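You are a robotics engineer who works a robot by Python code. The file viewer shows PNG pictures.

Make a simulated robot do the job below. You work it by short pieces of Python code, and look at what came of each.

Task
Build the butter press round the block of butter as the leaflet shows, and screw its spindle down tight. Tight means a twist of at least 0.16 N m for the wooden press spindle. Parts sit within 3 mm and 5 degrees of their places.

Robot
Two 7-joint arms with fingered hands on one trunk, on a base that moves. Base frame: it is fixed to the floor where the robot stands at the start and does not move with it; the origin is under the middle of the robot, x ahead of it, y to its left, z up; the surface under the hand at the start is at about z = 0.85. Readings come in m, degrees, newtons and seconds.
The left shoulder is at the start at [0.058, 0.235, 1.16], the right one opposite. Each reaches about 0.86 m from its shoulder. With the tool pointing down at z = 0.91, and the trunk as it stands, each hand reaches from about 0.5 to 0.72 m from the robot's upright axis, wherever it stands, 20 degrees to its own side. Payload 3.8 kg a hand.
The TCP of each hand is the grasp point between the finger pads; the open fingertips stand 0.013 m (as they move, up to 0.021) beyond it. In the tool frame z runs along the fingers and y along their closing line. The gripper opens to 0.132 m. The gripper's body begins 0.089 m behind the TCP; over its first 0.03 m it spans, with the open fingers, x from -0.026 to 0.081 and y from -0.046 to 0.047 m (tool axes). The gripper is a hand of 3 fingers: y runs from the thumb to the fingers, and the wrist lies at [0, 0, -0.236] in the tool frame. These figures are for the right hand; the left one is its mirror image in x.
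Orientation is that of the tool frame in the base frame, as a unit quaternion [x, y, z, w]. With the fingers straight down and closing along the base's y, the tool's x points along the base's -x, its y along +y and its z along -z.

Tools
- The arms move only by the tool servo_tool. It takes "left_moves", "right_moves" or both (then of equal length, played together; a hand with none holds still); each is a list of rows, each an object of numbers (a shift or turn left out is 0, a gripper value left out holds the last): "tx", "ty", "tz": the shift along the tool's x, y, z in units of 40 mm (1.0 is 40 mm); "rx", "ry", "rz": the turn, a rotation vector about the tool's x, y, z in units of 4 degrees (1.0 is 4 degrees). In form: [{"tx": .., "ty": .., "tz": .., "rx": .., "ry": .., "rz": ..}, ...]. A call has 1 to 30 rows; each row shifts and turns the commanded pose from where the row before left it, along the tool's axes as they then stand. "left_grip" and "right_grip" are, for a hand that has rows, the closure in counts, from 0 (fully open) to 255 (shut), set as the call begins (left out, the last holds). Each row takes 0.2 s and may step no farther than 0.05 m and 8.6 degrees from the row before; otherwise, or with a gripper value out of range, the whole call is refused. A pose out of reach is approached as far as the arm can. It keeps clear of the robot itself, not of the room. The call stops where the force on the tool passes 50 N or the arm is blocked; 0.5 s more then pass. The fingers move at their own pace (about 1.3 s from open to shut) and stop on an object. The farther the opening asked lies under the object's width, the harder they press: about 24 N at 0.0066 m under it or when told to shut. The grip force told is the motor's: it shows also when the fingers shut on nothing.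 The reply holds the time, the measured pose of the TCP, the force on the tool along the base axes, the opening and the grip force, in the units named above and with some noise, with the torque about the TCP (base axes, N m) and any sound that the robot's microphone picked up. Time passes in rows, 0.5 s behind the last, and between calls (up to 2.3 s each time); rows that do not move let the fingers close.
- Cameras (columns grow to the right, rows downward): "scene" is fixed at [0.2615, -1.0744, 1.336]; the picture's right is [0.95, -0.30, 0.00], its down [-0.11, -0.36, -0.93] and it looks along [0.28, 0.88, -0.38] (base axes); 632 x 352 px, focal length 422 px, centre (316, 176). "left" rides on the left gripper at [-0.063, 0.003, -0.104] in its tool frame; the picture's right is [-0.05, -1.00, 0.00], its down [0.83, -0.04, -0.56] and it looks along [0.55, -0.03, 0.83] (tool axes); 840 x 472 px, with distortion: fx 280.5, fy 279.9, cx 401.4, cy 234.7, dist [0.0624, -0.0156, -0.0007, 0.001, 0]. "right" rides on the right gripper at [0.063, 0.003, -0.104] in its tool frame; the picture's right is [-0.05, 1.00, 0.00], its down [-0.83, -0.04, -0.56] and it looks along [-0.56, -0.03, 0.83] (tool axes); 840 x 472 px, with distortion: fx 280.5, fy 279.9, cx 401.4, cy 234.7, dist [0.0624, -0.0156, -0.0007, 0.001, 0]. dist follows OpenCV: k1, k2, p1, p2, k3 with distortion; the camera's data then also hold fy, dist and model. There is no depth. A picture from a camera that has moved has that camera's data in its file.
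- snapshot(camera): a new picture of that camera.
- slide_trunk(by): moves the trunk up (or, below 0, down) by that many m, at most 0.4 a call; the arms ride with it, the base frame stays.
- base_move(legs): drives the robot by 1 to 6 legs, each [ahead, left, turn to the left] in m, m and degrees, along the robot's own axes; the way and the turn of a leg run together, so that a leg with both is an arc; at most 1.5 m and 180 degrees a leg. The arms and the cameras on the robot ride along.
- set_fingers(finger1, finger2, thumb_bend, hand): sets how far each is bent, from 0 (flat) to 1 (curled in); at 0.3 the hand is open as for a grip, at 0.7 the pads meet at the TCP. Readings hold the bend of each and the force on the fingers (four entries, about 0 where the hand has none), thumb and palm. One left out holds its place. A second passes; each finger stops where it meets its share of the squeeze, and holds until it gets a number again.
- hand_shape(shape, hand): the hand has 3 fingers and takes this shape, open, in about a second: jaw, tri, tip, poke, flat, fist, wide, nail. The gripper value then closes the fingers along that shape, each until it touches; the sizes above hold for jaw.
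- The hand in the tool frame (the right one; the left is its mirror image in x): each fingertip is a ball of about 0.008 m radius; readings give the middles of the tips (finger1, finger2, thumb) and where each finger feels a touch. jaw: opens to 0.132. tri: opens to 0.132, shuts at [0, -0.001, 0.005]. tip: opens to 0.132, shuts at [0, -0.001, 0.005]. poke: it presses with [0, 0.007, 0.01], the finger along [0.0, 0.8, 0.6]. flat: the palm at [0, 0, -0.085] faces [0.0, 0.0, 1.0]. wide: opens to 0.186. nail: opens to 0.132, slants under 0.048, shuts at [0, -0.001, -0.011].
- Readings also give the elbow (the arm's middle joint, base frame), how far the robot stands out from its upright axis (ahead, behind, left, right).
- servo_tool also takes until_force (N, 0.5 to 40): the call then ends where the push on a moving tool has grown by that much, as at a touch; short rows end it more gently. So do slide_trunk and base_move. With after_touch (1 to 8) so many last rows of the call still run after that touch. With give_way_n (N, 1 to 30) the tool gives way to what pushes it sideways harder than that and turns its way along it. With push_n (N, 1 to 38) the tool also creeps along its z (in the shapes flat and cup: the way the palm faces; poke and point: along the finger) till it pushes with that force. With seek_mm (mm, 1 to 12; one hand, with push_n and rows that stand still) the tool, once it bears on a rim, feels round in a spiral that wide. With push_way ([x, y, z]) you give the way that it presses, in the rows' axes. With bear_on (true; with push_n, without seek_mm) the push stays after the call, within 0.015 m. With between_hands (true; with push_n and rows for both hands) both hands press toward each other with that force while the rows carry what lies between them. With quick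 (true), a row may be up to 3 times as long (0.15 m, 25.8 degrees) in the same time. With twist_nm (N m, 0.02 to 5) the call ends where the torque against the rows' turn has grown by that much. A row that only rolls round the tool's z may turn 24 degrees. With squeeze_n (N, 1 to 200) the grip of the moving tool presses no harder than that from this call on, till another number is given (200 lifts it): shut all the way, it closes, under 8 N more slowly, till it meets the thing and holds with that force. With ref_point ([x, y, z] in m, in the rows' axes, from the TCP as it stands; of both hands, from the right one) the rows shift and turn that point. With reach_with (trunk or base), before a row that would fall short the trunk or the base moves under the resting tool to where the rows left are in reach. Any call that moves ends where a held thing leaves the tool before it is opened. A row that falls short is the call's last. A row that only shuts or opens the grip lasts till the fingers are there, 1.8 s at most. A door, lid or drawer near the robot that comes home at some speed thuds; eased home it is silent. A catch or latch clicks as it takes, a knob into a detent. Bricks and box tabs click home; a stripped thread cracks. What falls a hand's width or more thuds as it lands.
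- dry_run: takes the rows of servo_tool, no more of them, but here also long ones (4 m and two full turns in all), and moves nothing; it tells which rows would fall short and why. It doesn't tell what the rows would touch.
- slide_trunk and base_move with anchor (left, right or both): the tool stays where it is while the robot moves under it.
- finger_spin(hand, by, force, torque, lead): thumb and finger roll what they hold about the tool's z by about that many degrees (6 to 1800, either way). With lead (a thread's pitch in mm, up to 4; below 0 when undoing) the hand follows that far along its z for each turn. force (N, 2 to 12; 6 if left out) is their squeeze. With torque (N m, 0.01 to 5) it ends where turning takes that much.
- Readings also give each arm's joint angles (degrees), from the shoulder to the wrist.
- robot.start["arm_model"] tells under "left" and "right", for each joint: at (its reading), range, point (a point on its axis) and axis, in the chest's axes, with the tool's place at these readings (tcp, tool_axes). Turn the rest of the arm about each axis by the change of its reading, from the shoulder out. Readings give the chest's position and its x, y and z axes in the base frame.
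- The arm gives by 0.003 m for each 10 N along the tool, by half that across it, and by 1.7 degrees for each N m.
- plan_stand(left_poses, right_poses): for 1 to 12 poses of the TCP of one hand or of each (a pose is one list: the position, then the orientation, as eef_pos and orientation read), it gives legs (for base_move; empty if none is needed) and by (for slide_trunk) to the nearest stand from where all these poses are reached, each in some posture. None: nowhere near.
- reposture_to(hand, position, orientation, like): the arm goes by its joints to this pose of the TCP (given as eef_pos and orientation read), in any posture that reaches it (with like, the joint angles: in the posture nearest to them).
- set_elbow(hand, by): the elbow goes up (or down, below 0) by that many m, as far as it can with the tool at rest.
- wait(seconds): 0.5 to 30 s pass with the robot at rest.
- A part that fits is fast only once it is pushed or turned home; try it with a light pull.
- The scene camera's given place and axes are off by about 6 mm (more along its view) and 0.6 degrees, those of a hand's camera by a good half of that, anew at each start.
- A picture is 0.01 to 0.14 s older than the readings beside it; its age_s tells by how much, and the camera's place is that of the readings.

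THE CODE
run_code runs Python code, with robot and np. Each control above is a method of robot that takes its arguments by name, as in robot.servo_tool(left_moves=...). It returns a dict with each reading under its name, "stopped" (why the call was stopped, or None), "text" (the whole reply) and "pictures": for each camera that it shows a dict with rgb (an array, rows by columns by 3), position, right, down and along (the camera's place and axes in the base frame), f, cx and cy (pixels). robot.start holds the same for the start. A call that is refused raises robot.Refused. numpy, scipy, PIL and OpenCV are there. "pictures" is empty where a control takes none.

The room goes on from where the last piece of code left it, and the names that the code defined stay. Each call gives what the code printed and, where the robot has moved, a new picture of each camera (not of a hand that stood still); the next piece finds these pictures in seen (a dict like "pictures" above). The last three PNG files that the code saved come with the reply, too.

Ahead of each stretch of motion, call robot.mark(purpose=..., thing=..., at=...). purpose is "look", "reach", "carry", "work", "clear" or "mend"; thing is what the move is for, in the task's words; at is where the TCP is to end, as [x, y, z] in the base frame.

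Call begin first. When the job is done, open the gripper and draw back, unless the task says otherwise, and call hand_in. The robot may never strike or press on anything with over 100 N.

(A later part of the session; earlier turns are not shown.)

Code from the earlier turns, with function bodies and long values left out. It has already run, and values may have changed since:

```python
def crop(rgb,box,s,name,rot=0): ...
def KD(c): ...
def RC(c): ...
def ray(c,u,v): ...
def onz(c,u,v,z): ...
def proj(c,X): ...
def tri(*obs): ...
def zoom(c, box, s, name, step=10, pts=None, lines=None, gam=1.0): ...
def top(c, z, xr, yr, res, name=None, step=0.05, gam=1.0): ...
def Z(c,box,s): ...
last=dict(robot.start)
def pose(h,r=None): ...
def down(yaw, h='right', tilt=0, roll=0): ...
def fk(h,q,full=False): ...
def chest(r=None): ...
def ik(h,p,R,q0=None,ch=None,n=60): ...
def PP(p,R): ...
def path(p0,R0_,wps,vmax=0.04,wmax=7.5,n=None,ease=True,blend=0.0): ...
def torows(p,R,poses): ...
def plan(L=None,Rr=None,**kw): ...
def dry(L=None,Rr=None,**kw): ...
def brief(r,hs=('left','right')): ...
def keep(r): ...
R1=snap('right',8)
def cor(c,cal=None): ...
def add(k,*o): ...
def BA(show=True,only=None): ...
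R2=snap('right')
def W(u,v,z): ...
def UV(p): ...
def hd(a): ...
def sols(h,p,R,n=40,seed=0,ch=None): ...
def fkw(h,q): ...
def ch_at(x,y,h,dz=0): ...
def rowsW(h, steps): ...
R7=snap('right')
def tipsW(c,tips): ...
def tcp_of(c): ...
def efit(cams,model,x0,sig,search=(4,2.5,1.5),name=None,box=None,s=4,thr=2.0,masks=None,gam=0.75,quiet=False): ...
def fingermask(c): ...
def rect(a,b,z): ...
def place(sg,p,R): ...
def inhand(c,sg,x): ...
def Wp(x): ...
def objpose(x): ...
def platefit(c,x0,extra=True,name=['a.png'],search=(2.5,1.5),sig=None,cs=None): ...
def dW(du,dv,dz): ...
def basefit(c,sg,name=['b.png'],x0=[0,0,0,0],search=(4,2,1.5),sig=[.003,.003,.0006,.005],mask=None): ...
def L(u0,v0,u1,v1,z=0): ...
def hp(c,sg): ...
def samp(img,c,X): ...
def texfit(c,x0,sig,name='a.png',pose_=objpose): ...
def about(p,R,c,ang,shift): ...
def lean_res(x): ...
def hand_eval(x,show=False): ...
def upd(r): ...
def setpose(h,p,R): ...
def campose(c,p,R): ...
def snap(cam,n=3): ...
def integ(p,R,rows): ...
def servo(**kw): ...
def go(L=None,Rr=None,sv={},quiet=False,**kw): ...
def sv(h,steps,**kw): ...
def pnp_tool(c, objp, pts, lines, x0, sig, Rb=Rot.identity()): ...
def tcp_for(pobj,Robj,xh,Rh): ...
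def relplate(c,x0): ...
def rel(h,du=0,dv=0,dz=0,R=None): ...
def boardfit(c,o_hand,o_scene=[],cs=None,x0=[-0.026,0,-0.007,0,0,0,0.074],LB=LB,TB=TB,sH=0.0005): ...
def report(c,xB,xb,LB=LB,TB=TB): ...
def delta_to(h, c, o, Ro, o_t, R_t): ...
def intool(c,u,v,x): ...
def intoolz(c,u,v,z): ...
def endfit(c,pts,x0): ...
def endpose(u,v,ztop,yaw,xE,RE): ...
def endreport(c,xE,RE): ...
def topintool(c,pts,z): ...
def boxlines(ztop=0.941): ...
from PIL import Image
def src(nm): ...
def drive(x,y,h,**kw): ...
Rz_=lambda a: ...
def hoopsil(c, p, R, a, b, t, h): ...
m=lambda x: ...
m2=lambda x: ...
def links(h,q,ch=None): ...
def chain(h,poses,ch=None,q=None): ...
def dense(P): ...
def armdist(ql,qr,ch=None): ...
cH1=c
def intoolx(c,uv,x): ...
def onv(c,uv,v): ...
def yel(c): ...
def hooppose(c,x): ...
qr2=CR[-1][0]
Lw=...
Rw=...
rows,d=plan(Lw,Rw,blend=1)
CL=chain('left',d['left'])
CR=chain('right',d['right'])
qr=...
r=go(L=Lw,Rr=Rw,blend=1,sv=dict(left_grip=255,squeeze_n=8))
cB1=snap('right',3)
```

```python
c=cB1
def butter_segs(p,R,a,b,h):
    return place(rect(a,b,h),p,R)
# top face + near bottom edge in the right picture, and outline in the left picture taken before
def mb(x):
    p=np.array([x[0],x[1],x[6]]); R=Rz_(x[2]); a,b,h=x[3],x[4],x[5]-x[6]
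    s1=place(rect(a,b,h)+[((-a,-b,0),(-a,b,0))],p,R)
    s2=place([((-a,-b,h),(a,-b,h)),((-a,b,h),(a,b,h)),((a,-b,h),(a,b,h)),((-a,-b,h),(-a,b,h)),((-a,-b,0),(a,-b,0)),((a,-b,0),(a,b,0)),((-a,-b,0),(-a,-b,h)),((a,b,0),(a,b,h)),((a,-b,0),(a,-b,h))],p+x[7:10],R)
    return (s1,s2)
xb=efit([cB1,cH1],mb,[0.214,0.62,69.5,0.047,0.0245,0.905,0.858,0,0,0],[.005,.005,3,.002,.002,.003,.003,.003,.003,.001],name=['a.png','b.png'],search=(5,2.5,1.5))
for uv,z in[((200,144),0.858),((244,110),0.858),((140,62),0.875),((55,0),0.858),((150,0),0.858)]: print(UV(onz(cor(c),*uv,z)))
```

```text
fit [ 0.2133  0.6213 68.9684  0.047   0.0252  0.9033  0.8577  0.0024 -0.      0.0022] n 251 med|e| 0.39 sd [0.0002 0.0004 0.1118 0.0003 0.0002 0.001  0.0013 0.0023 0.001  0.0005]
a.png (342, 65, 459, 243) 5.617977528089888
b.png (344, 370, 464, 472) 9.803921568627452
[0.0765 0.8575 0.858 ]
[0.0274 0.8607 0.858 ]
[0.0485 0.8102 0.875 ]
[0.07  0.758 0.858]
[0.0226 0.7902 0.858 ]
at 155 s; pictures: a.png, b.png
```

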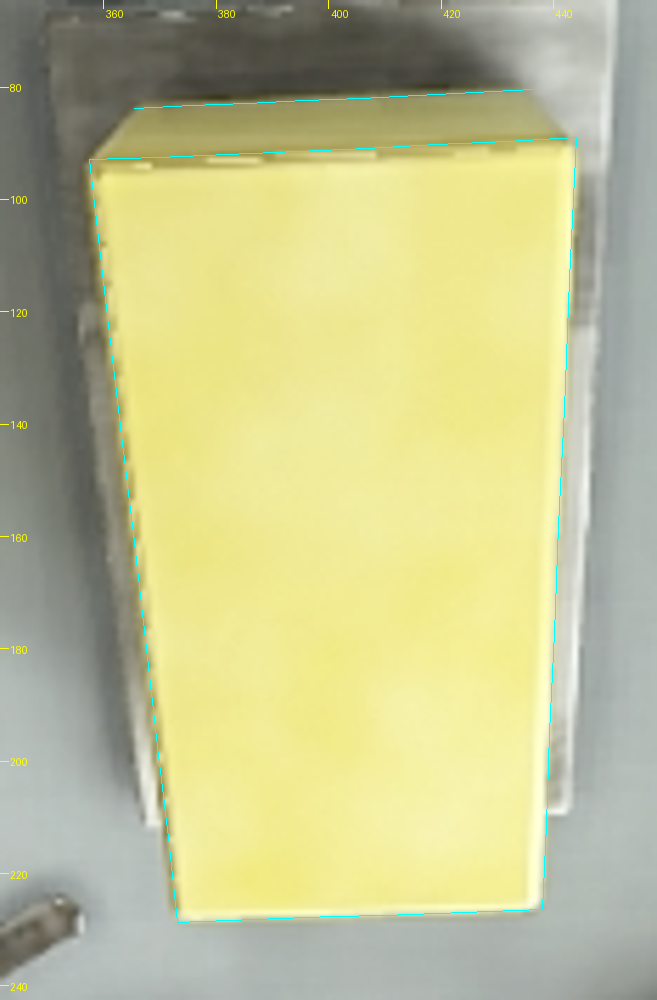

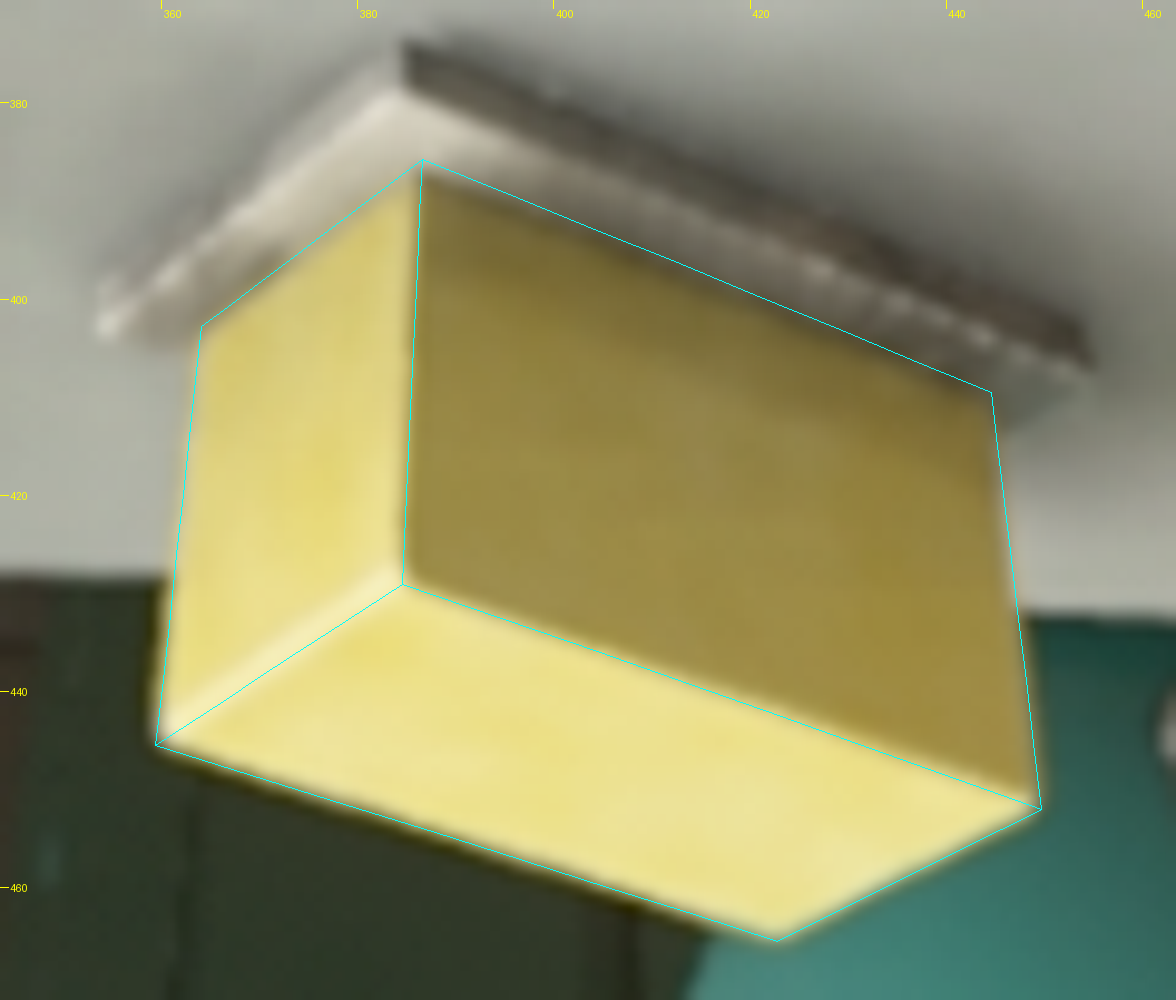

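```python
cams={k:v for k,v in list(globals().items()) if isinstance(v,dict) and 'rgb' in v and 'along' in v and k not in('c','cy','cc')}
ids=set(); L1=W(0.36,0.05,0.98)
for k,v in cams.items():
    if id(v['rgb']) in ids: continue
    ids.add(id(v['rgb']))
    try:
        q=proj(v,np.array([L1]))[0]; print(k,v.get('name'),np.round(UV(v['position']),2),np.round(q),round(float(np.linalg.norm(L1-v['position'])),2))
    except Exception as e: print(k,e)
import os; print(sorted(os.listdir('.')))
zoom(cor(cB1),(30,0,270,160),5,'a.png',step=20,gam=0.8)
```

```text
S0 scene [-0.35 -0.72  1.34] [413. 155.] 1.1
R0 right [-0.19 -0.12  1.24] [586. 391.] 0.64
L0 left [0.09 0.23 1.09] [-10000. -10000.] 0.34
cR right [-0.05  0.31  1.18] [-10000. -10000.] 0.52
R1 right [0.01 0.03 1.18] [340. 242.] 0.4
L1 left [-0.01  0.57  1.24] [-10000. -10000.] 0.69
S1 scene [-0.35 -0.72  1.34] [413. 155.] 1.1
R2 right [ 0.1  -0.23  1.18] [480. 246.] 0.43
L2 left [-0.03  0.3   1.24] [-10000. -10000.] 0.53
S2 scene [-0.35 -0.72  1.34] [413. 155.] 1.1
R3 right [ 0.21 -0.27  1.13] [767. 331.] 0.38
R4 right [ 0.25 -0.26  1.  ] [-10000. -10000.] 0.33
S4 scene [-0.35 -0.72  1.34] [413. 155.] 1.1
L3 left [-0.1   0.4   1.24] [-10000. -10000.] 0.63
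R5 right [ 0.33 -0.25  0.98] [-10000. -10000.] 0.3
R6 right [ 0.33 -0.25  0.97] [-10000. -10000.] 0.3
R7 right [ 0.14 -0.19  1.18] [383. 363.] 0.38
R8 right [ 0.07 -0.06  1.09] [-115.  311.] 0.33
R9 right [ 0.02 -0.04  1.05] [-10000. -10000.] 0.36
S9 scene [-0.35 -0.72  1.34] [413. 155.] 1.1
R10 right [ 0.13 -0.03  1.02] [-10000. -10000.] 0.25
R11 right [ 0.13 -0.04  1.  ] [-10000. -10000.] 0.25
R12 right [ 0.12 -0.01  1.  ] [-10000. -10000.] 0.25
R13 right [ 0.15 -0.03  1.02] [-10000. -10000.] 0.23
R14 right [ 0.17 -0.02  0.97] [-10000. -10000.] 0.2
R15 right [ 0.16 -0.02  0.96] [-10000. -10000.] 0.21
R16 right [ 0.09 -0.    1.  ] [-10000. -10000.] 0.28
R17 right [ 0.04 -0.01  1.  ] [-10000. -10000.] 0.32
R18 right [ 0.05 -0.01  1.  ] [-10000. -10000.] 0.32
R19 right [ 0.04 -0.    1.  ] [-10000. -10000.] 0.32
R20 right [ 0.15 -0.02  1.06] [-126.  287.] 0.23
R21 right [ 0.15 -0.02  1.03] [-10000. -10000.] 0.23
R22 right [-0.04 -0.09  1.05] [-10000. -10000.] 0.43
S22 scene [-0.35 -0.72  1.34] [413. 155.] 1.1
R23 right [-0.03 -0.09  1.05] [-10000. -10000.] 0.42
R24 right [-0.03 -0.09  1.04] [-10000. -10000.] 0.42
R25 right [ 0.21 -0.02  1.06] [ -8. 290.] 0.18
S25 scene [-0.35 -0.72  1.34] [413. 155.] 1.1
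R26 right [ 0.21 -0.02  1.03] [-114.  364.] 0.17
R27 right [0.03 0.09 1.06] [-10000. -10000.] 0.34
S27 scene [-0.35 -0.72  1.34] [413. 155.] 1.1
R28 right [0.03 0.09 1.05] [-10000. -10000.] 0.34
R29 right [0.03 0.09 1.04] [-10000. -10000.] 0.33
R30 right [0.19 0.02 1.07] [-10000. -10000.] 0.2
S30 scene [-0.35 -0.72  1.34] [413. 155.] 1.1
R31 right [0.18 0.02 1.02] [-10000. -10000.] 0.19
R32 right [0.18 0.02 1.02] [-10000. -10000.] 0.19
R33 right [0.16 0.02 1.09] [-10000. -10000.] 0.23
R34 right [-0.02  0.02  1.12] [-10000. -10000.] 0.41
R35 right [-0.02  0.01  1.11] [-10000. -10000.] 0.4
R36 right [-0.02  0.02  1.06] [-10000. -10000.] 0.39
R37 right [-0.02  0.02  1.06] [-10000. -10000.] 0.39
R38 right [-0.02  0.02  1.06] [-10000. -10000.] 0.39
R39 right [0.   0.03 1.04] [-10000. -10000.] 0.36
R40 right [0.   0.03 1.04] [-10000. -10000.] 0.36
R41 right [ 0.19 -0.17  1.05] [ 76. 455.] 0.28
R42 right [ 0.19 -0.16  1.02] [ 18. 519.] 0.27
R43 right [ 0.01 -0.02  1.12] [-10000. -10000.] 0.38
R44 right [ 0.02 -0.01  1.11] [-10000. -10000.] 0.37
R45 right [ 0.01 -0.01  1.06] [-10000. -10000.] 0.36
R46 right [ 0.01 -0.01  1.06] [-10000. -10000.] 0.36
R47 right [-0.   -0.03  1.05] [-10000. -10000.] 0.38
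L4 left [-0.03  0.31  1.24] [-10000. -10000.] 0.54
R48 right [-0.03 -0.34  1.18] [268. 367.] 0.59
cL left [-0.01  0.97  1.24] [-10000. -10000.] 1.02
cS scene [-0.35 -0.72  1.34] [413. 155.] 1.1
cH1 left [0.34 0.98 1.05] [-10000. -10000.] 0.94
cH2 left [0.33 0.98 1.  ] [-10000. -10000.] 0.93
cB1 right [-0.09  0.89  1.09] [-10000. -10000.] 0.96
cH3 left [0.19 1.17 1.2 ] [530. 525.] 1.15
['.link', '.mark', '.new', '.shown', 'a.png', 'b.png', 'c.png', 'l.png', 'now.json', 'pics', 'printed.txt', 'r.png', 'scene_now.png']
at 155 s; pictures: a.png
```

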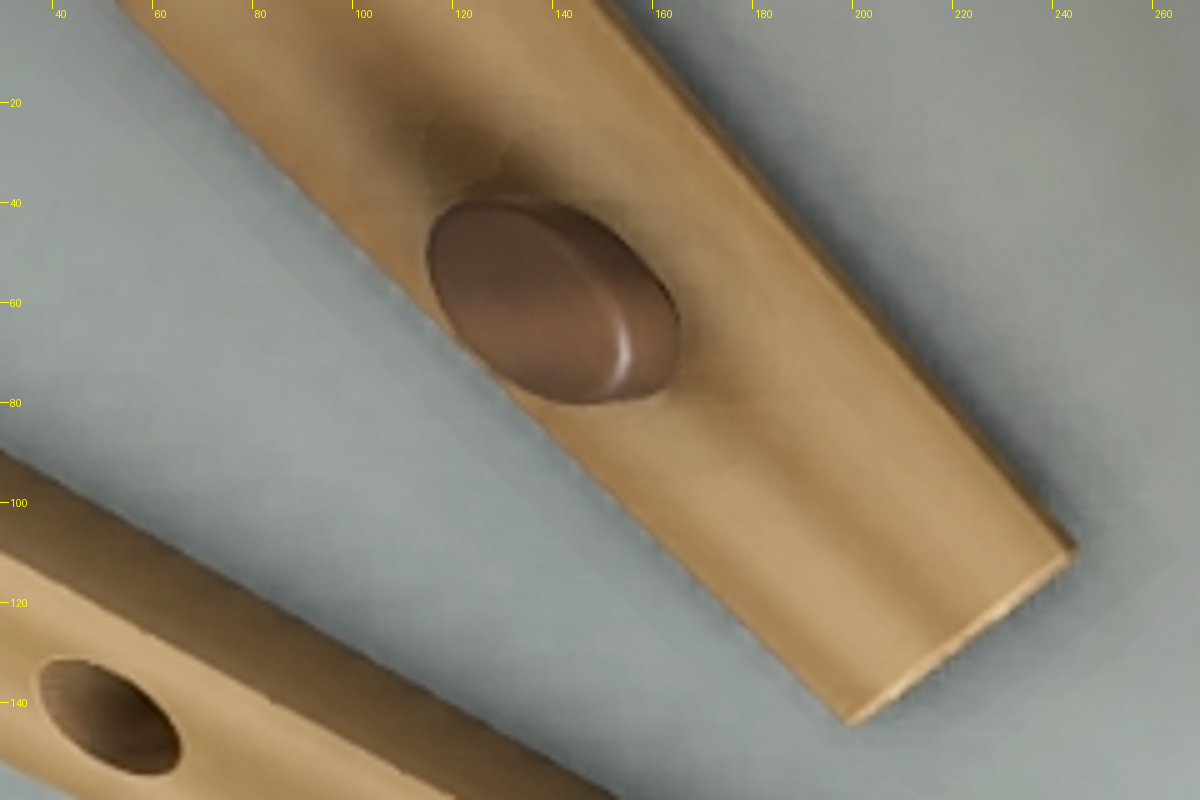

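```python
Image.fromarray(np.asarray(R1['rgb'])).resize((1680,944),Image.BICUBIC).save('a.png')
Image.fromarray(np.asarray(R7['rgb'])).resize((1680,944),Image.BICUBIC).save('b.png')
Image.fromarray(np.asarray(R2['rgb'])).resize((1680,944),Image.BICUBIC).save('c.png')
```

```text
at 155 s; pictures: a.png, b.png, c.png
```

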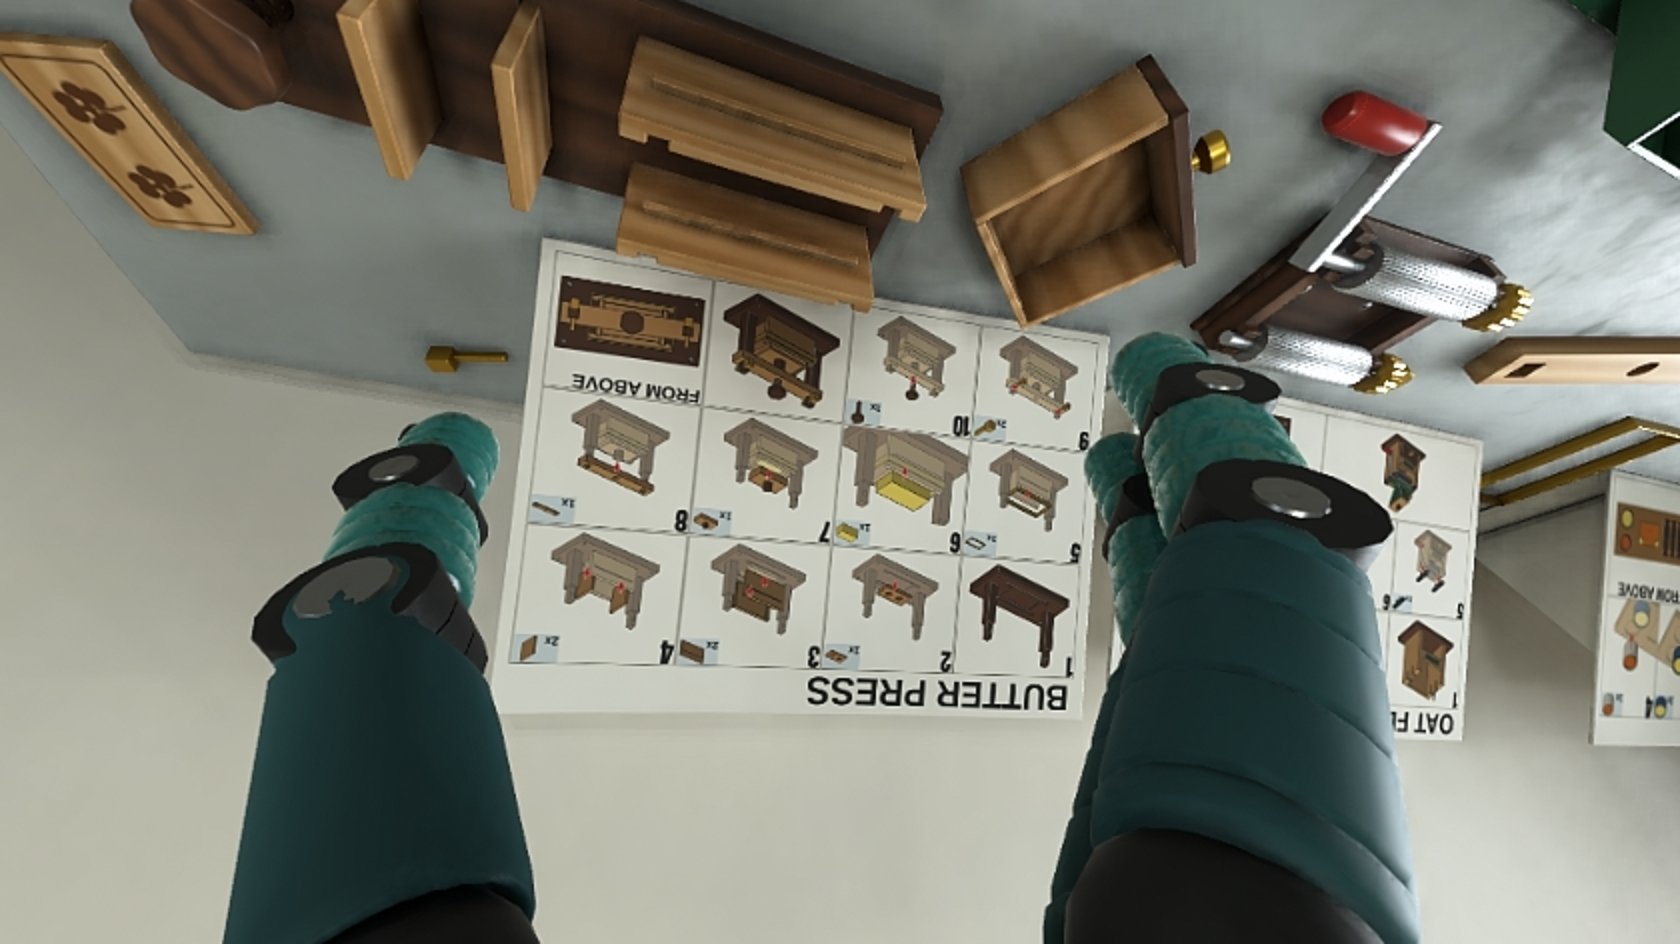

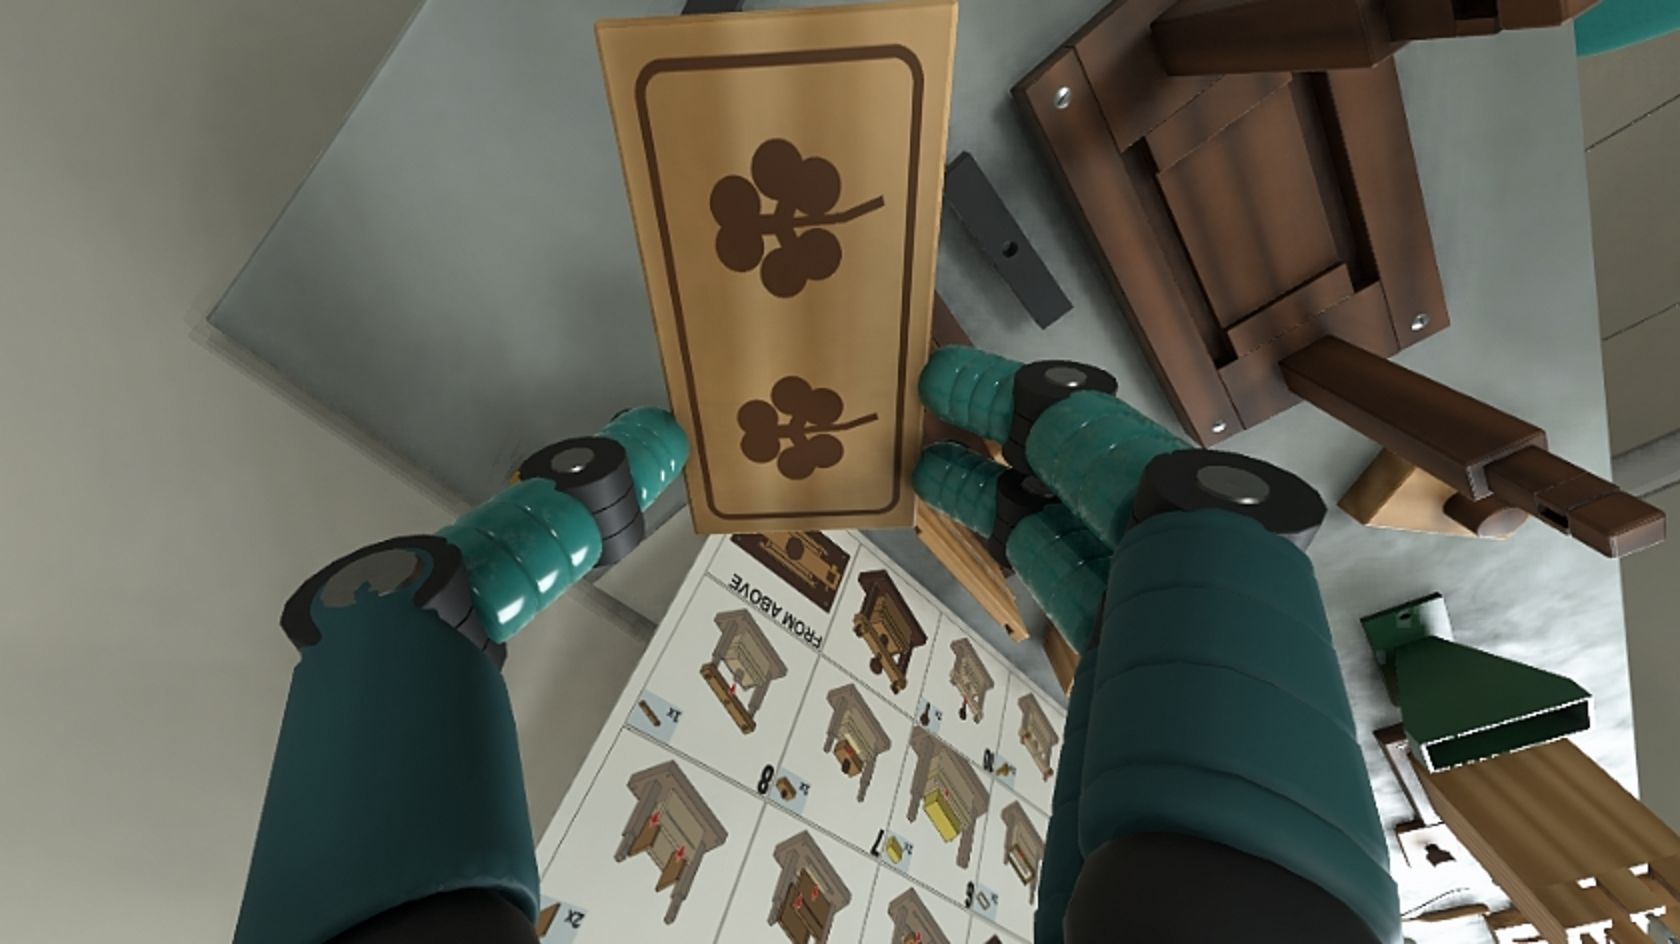

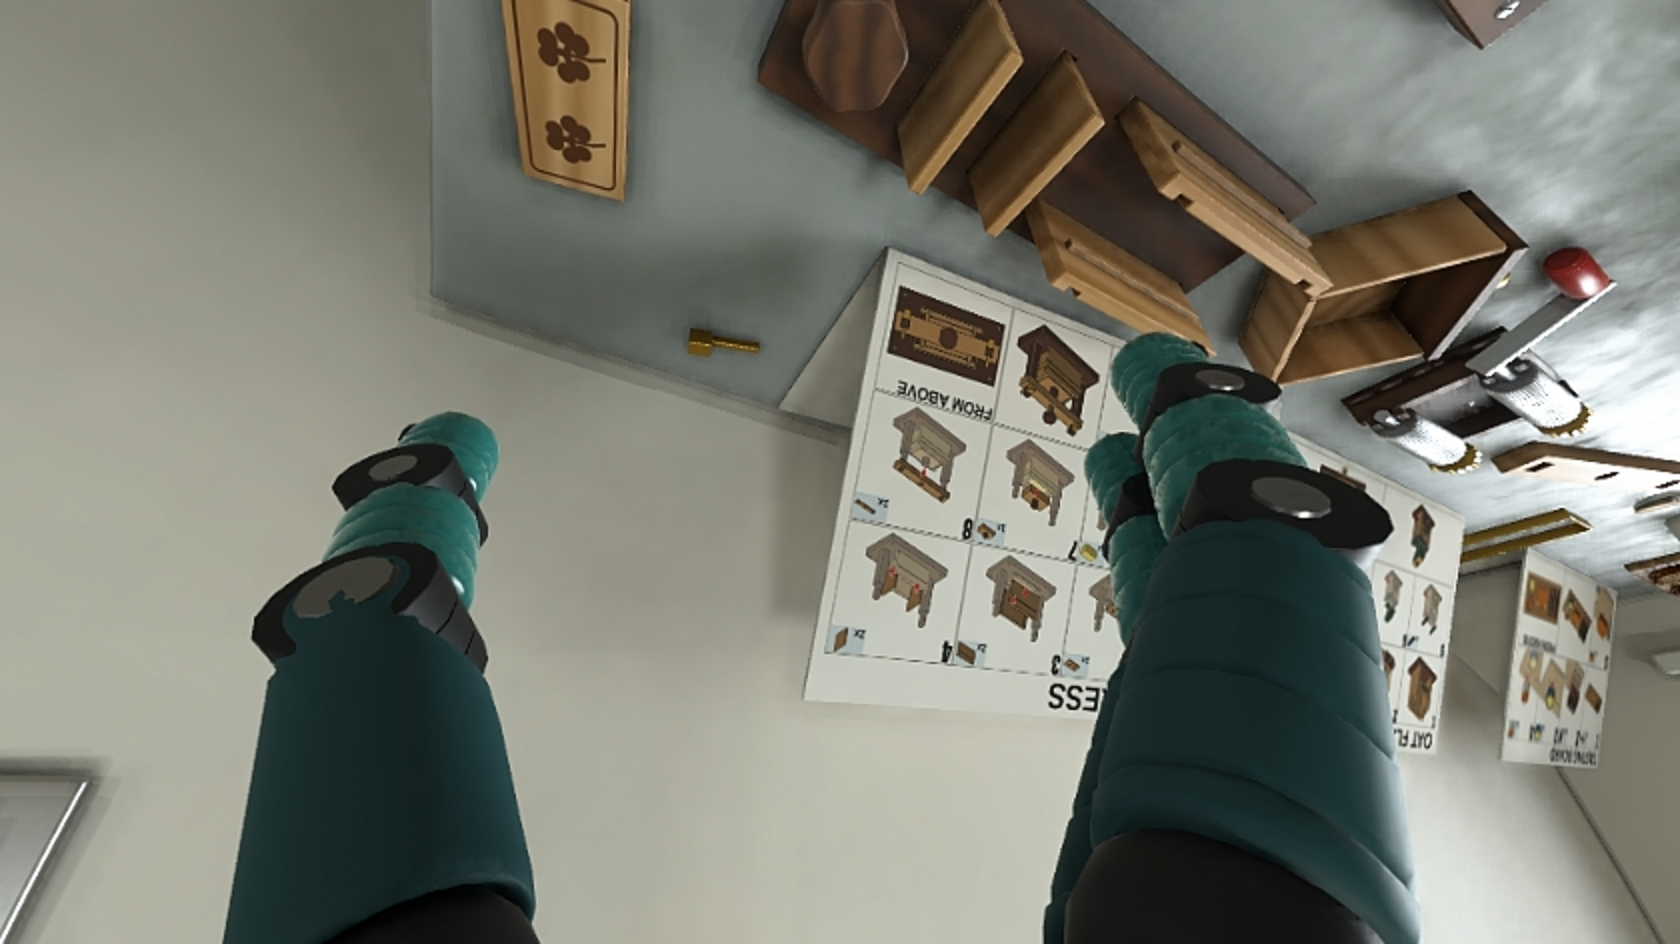

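```python
im=Image.fromarray(np.asarray(R1['rgb'])).crop((260,130,560,290)).rotate(180).resize((1800,960),Image.LANCZOS); im.save('a.png')
im=Image.fromarray(np.asarray(R7['rgb'])).crop((370,330,470,420)).rotate(180).resize((1000,900),Image.LANCZOS); im.save('b.png')
zoom(cor(snap('scene',4)),(195,165,275,220),14,'c.png',step=10,gam=0.8)
```

```text
at 155 s; pictures: a.png, b.png, c.png
```

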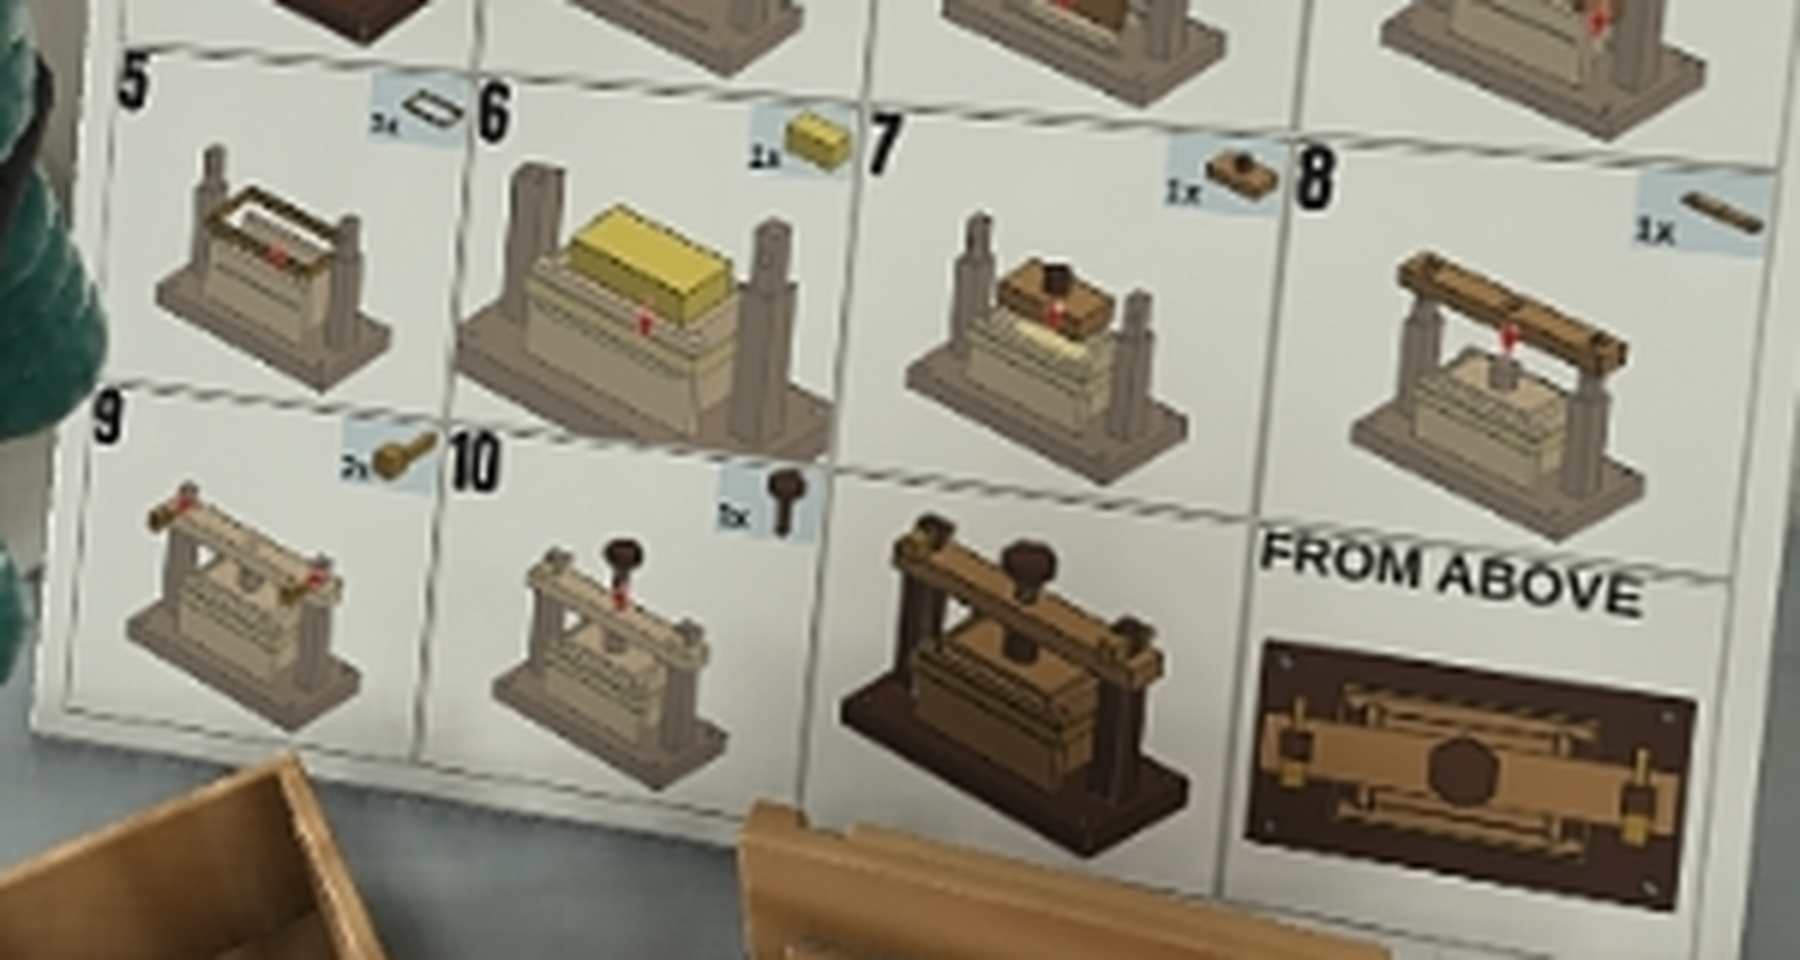

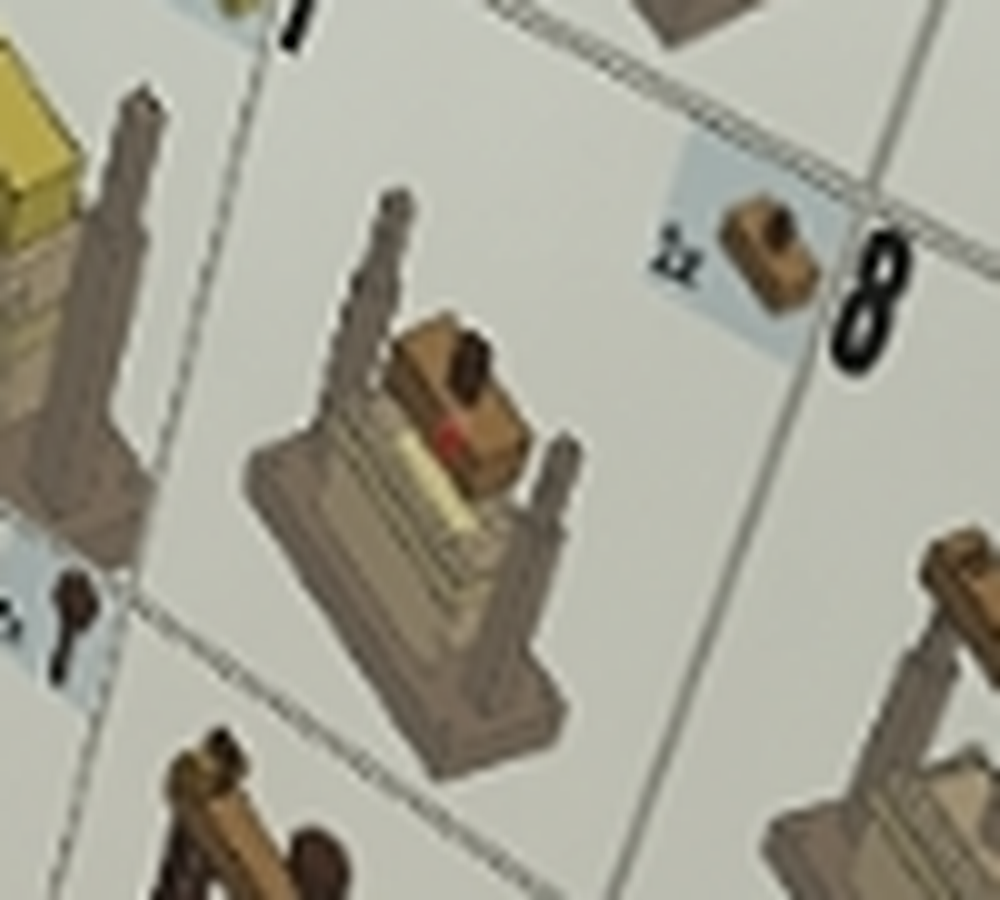

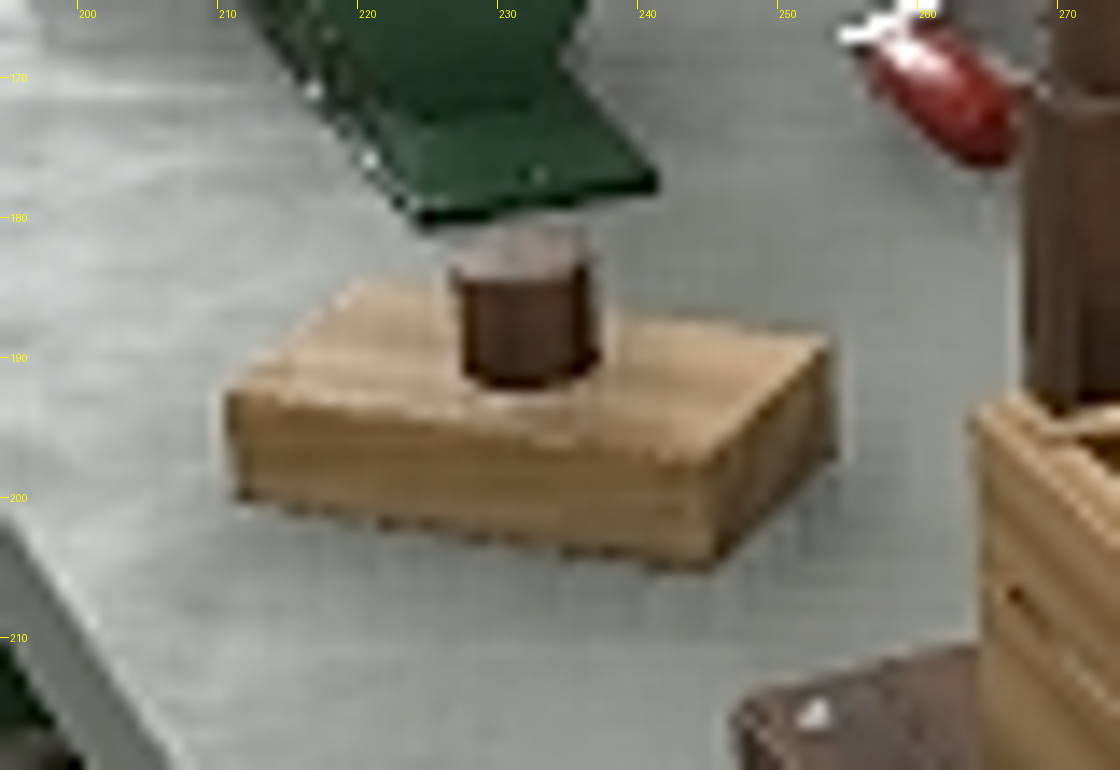

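```python
RB=down(69.0)
r=go(Rr=[(np.array([0.2133,0.6205,0.93]),RB),(np.array([0.2133,0.6213,0.9028]),RB)],blend=1,vmax=0.022,sv=dict(right_grip=125))
c=snap('right',2); cB2=c
pb=np.array([xb[0],xb[1],xb[6]]); 
zoom(cor(c),(200,0,640,380),2.5,'a.png',step=20,lines=place(rect(0.047,0.025,0.0465),pb,Rz_(69)),gam=0.9)
```

```text
t 156.8 stopped: None | base [-0.0371, 0.3444, 8.5] trunk [-0.445, 0.036]
  right [0.2131, 0.6198, 0.9035] yaw/tilt/roll [69.1  0.  -0.2] F [-0.5, -0.4, 0.0] M [-0.02, 0.0, 0.06] open 0.0667 grip 0.0 q [119.8, -3.4, -84.2, 76.1, -80.3, 77.5, 132.3]
  > right joints allow a turn about the tool's z of: [40.0, -300.0]
  snap right UV [-0.054   0.9503  0.903 ] xyz [0.2134 0.6204 0.903 ] ytr [69.04  0.01 -0.13] cam-read [ 1.3  0.7 -1.3] cmd-read [ 0.1  1.  -0.5]
at 157 s; pictures: scene, right, a.png
```

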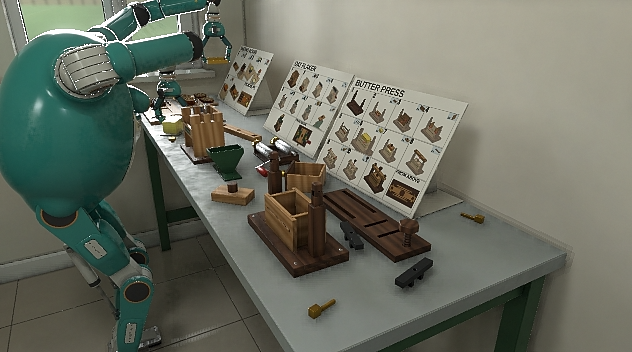

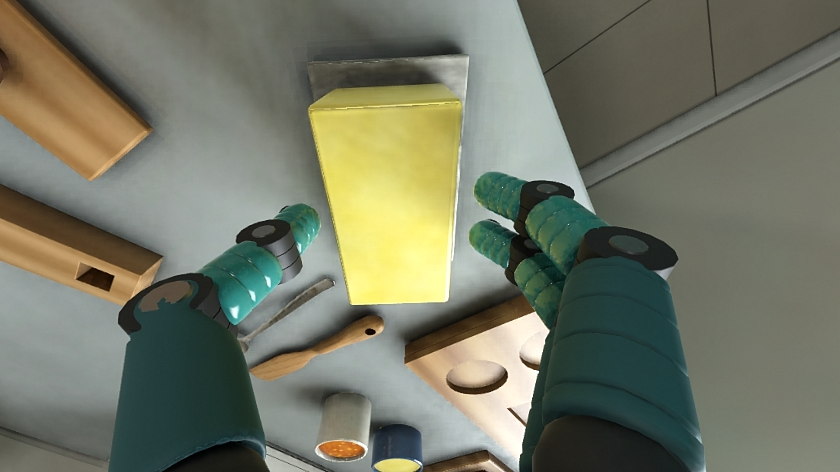

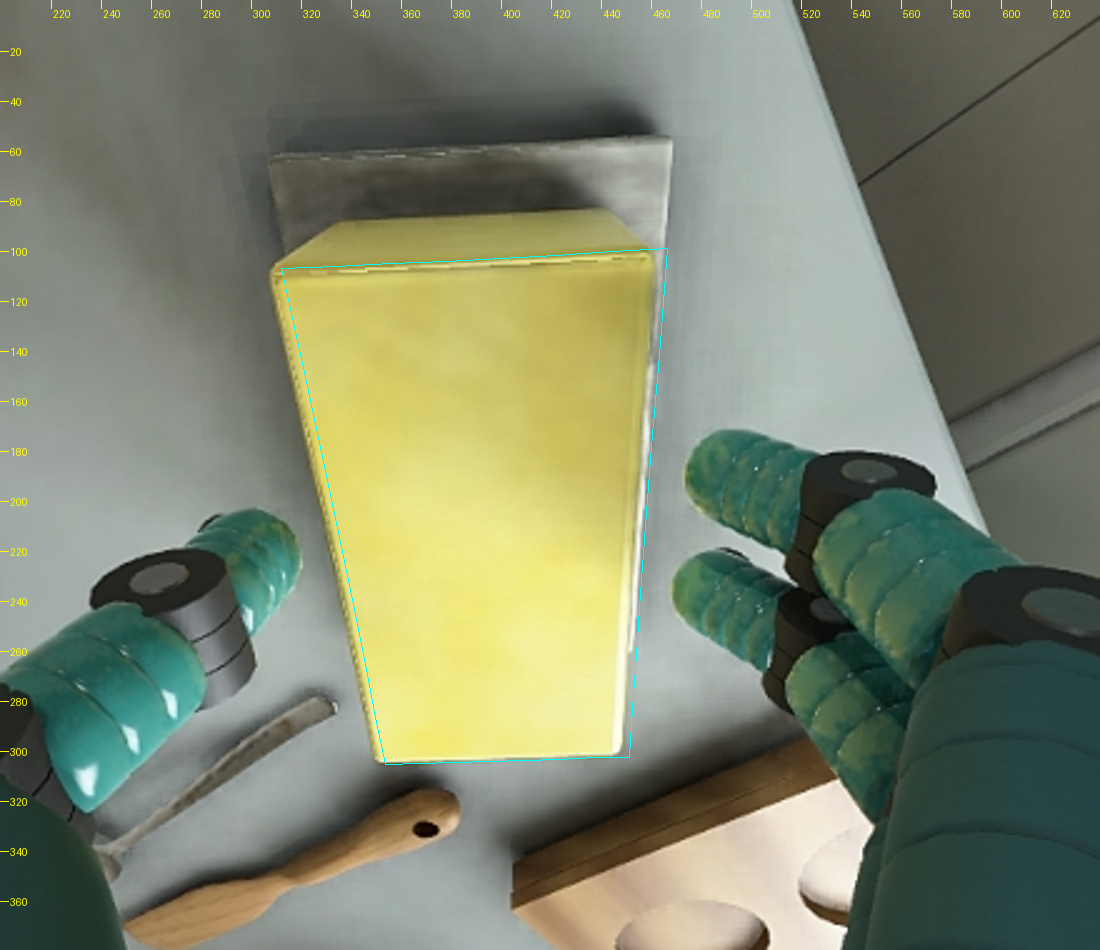

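```python
r=sv('right',[dW(0,0,0)]*4,grip=255,squeeze_n=8)
robot.mark(purpose='carry',thing='block of butter',at=[float(x) for x in W(0,0,0.957)])
if 0.038<r['right_opening']<0.054 and r['right_grasp_force']>6:
    r=sv('right',[dW(0,0,0.004),dW(0,0,0.008),dW(0,0,0.014),dW(0,0,0.014)])
c=snap('right',3); cB3=c
```

```text
t 158.7 stopped: None | base [-0.0371, 0.3444, 8.5] trunk [-0.445, 0.036]
  right [0.2133, 0.6198, 0.9036] yaw/tilt/roll [69.1  0.  -0.2] F [-0.3, -0.3, 0.4] M [0.02, -0.02, -0.04] open 0.0469 grip 8.0 q [119.8, -3.4, -84.2, 76.2, -80.3, 77.5, 132.3]
  > right joints allow a turn about the tool's z of: [40.0, -300.0]
   UV [-0.0541  0.9505  0.9032] tips [[0.0117, 0.0312, 0.0049], [-0.0123, 0.0313, 0.0044], [-0.0003, -0.0328, 0.0039]] ff [4.2, 3.6, 0.0, 0.0, 8.0, 0.0]
t 160.0 stopped: stopped in row 4 (right hand): the held thing left the tool; the commanded pose is now the measured one | base [-0.0371, 0.3444, 8.5] trunk [-0.448, 0.034]
  right [0.2132, 0.6205, 0.9267] yaw/tilt/roll [69.1  0.  -0.2] F [0.1, -0.7, -1.6] M [-0.02, 0.0, 0.01] open 0.0248 grip 0.0 q [121.7, -2.2, -82.1, 76.6, -78.7, 79.4, 132.0]
  > right joints allow a turn about the tool's z of: [40.0, -300.0]
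  > stopped in row 4 (right hand): the held thing left the tool; the commanded pose is now the measured one
   UV [-0.0542  0.9505  0.9267] tips [[0.0118, 0.0201, 0.005], [-0.0123, 0.0215, 0.0056], [-0.0006, -0.0211, 0.0041]] ff [0.0, 0.1, 0.0, 0.0, 0.0, 0.0]
  snap right UV [-0.0544  0.9502  0.9268] xyz [0.213  0.6202 0.9268] ytr [69.03  0.06 -0.11] cam-read [-0.6 -1.   0.2] cmd-read
at 160 s; pictures: scene, right
```

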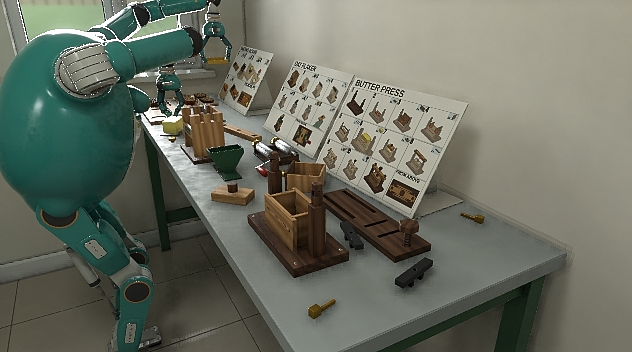

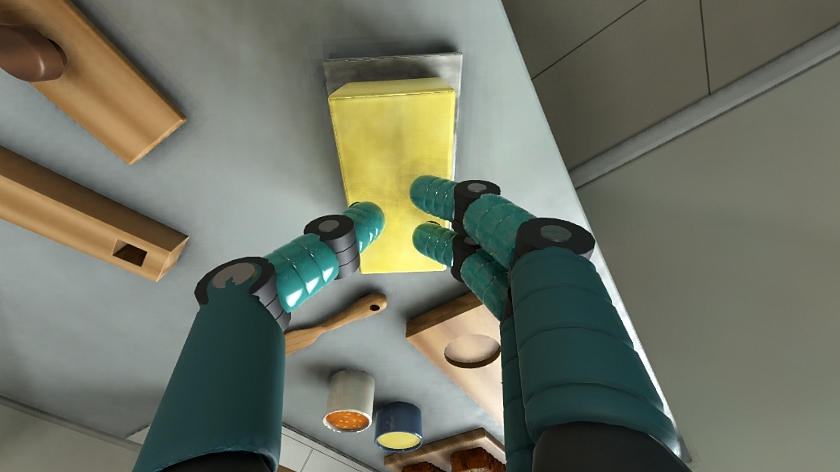

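```python
def mb2(x):
    R=Rz_(x[2]); a,b,h=x[3],x[4],x[5]-x[6]; p=np.array([x[0],x[1],x[6]])
    f=lambda p,R:place(rect(a,b,h)+[((-a,-b,0),(-a,b,0))],p,R)
    return (f(p,R),f(p+[x[7],x[8],0],R),f(p+[x[9],x[10],0],Rz_(x[2]+x[11])))
xb2=efit([cB1,cB2,cB3],mb2,[0.2133,0.6213,69,0.047,0.025,0.904,0.858,0,0,0,0,0],[.005,.005,3,.002,.002,.003,.003,.0012,.0012,.003,.003,2],name=[None,None,'a.png'],search=(6,3,1.5),masks=[None,fingermask(cB2),fingermask(cB3)])
print(last['right_ft_force'], last['right_fingertips'])
zoom(cor(snap('scene',4)),(150,95,205,150),16,'b.png',step=10,gam=0.8)
```

```text
fit [ 0.2133  0.6213 69.1122  0.0466  0.0252  0.904   0.8512  0.0013 -0.0004 -0.0005 -0.0001  0.3599] n 385 med|e| 0.25 sd [0.0001 0.0001 0.0707 0.0001 0.0001 0.0003 0.0006 0.0001 0.0001 0.0001 0.0001 0.132 ]
a.png (312, 61, 469, 288) 4.405286343612334
[0.1, -0.7, -1.6] [[0.0118, 0.0201, 0.005], [-0.0123, 0.0215, 0.0056], [-0.0006, -0.0211, 0.0041]]
at 161 s; pictures: a.png, b.png
```

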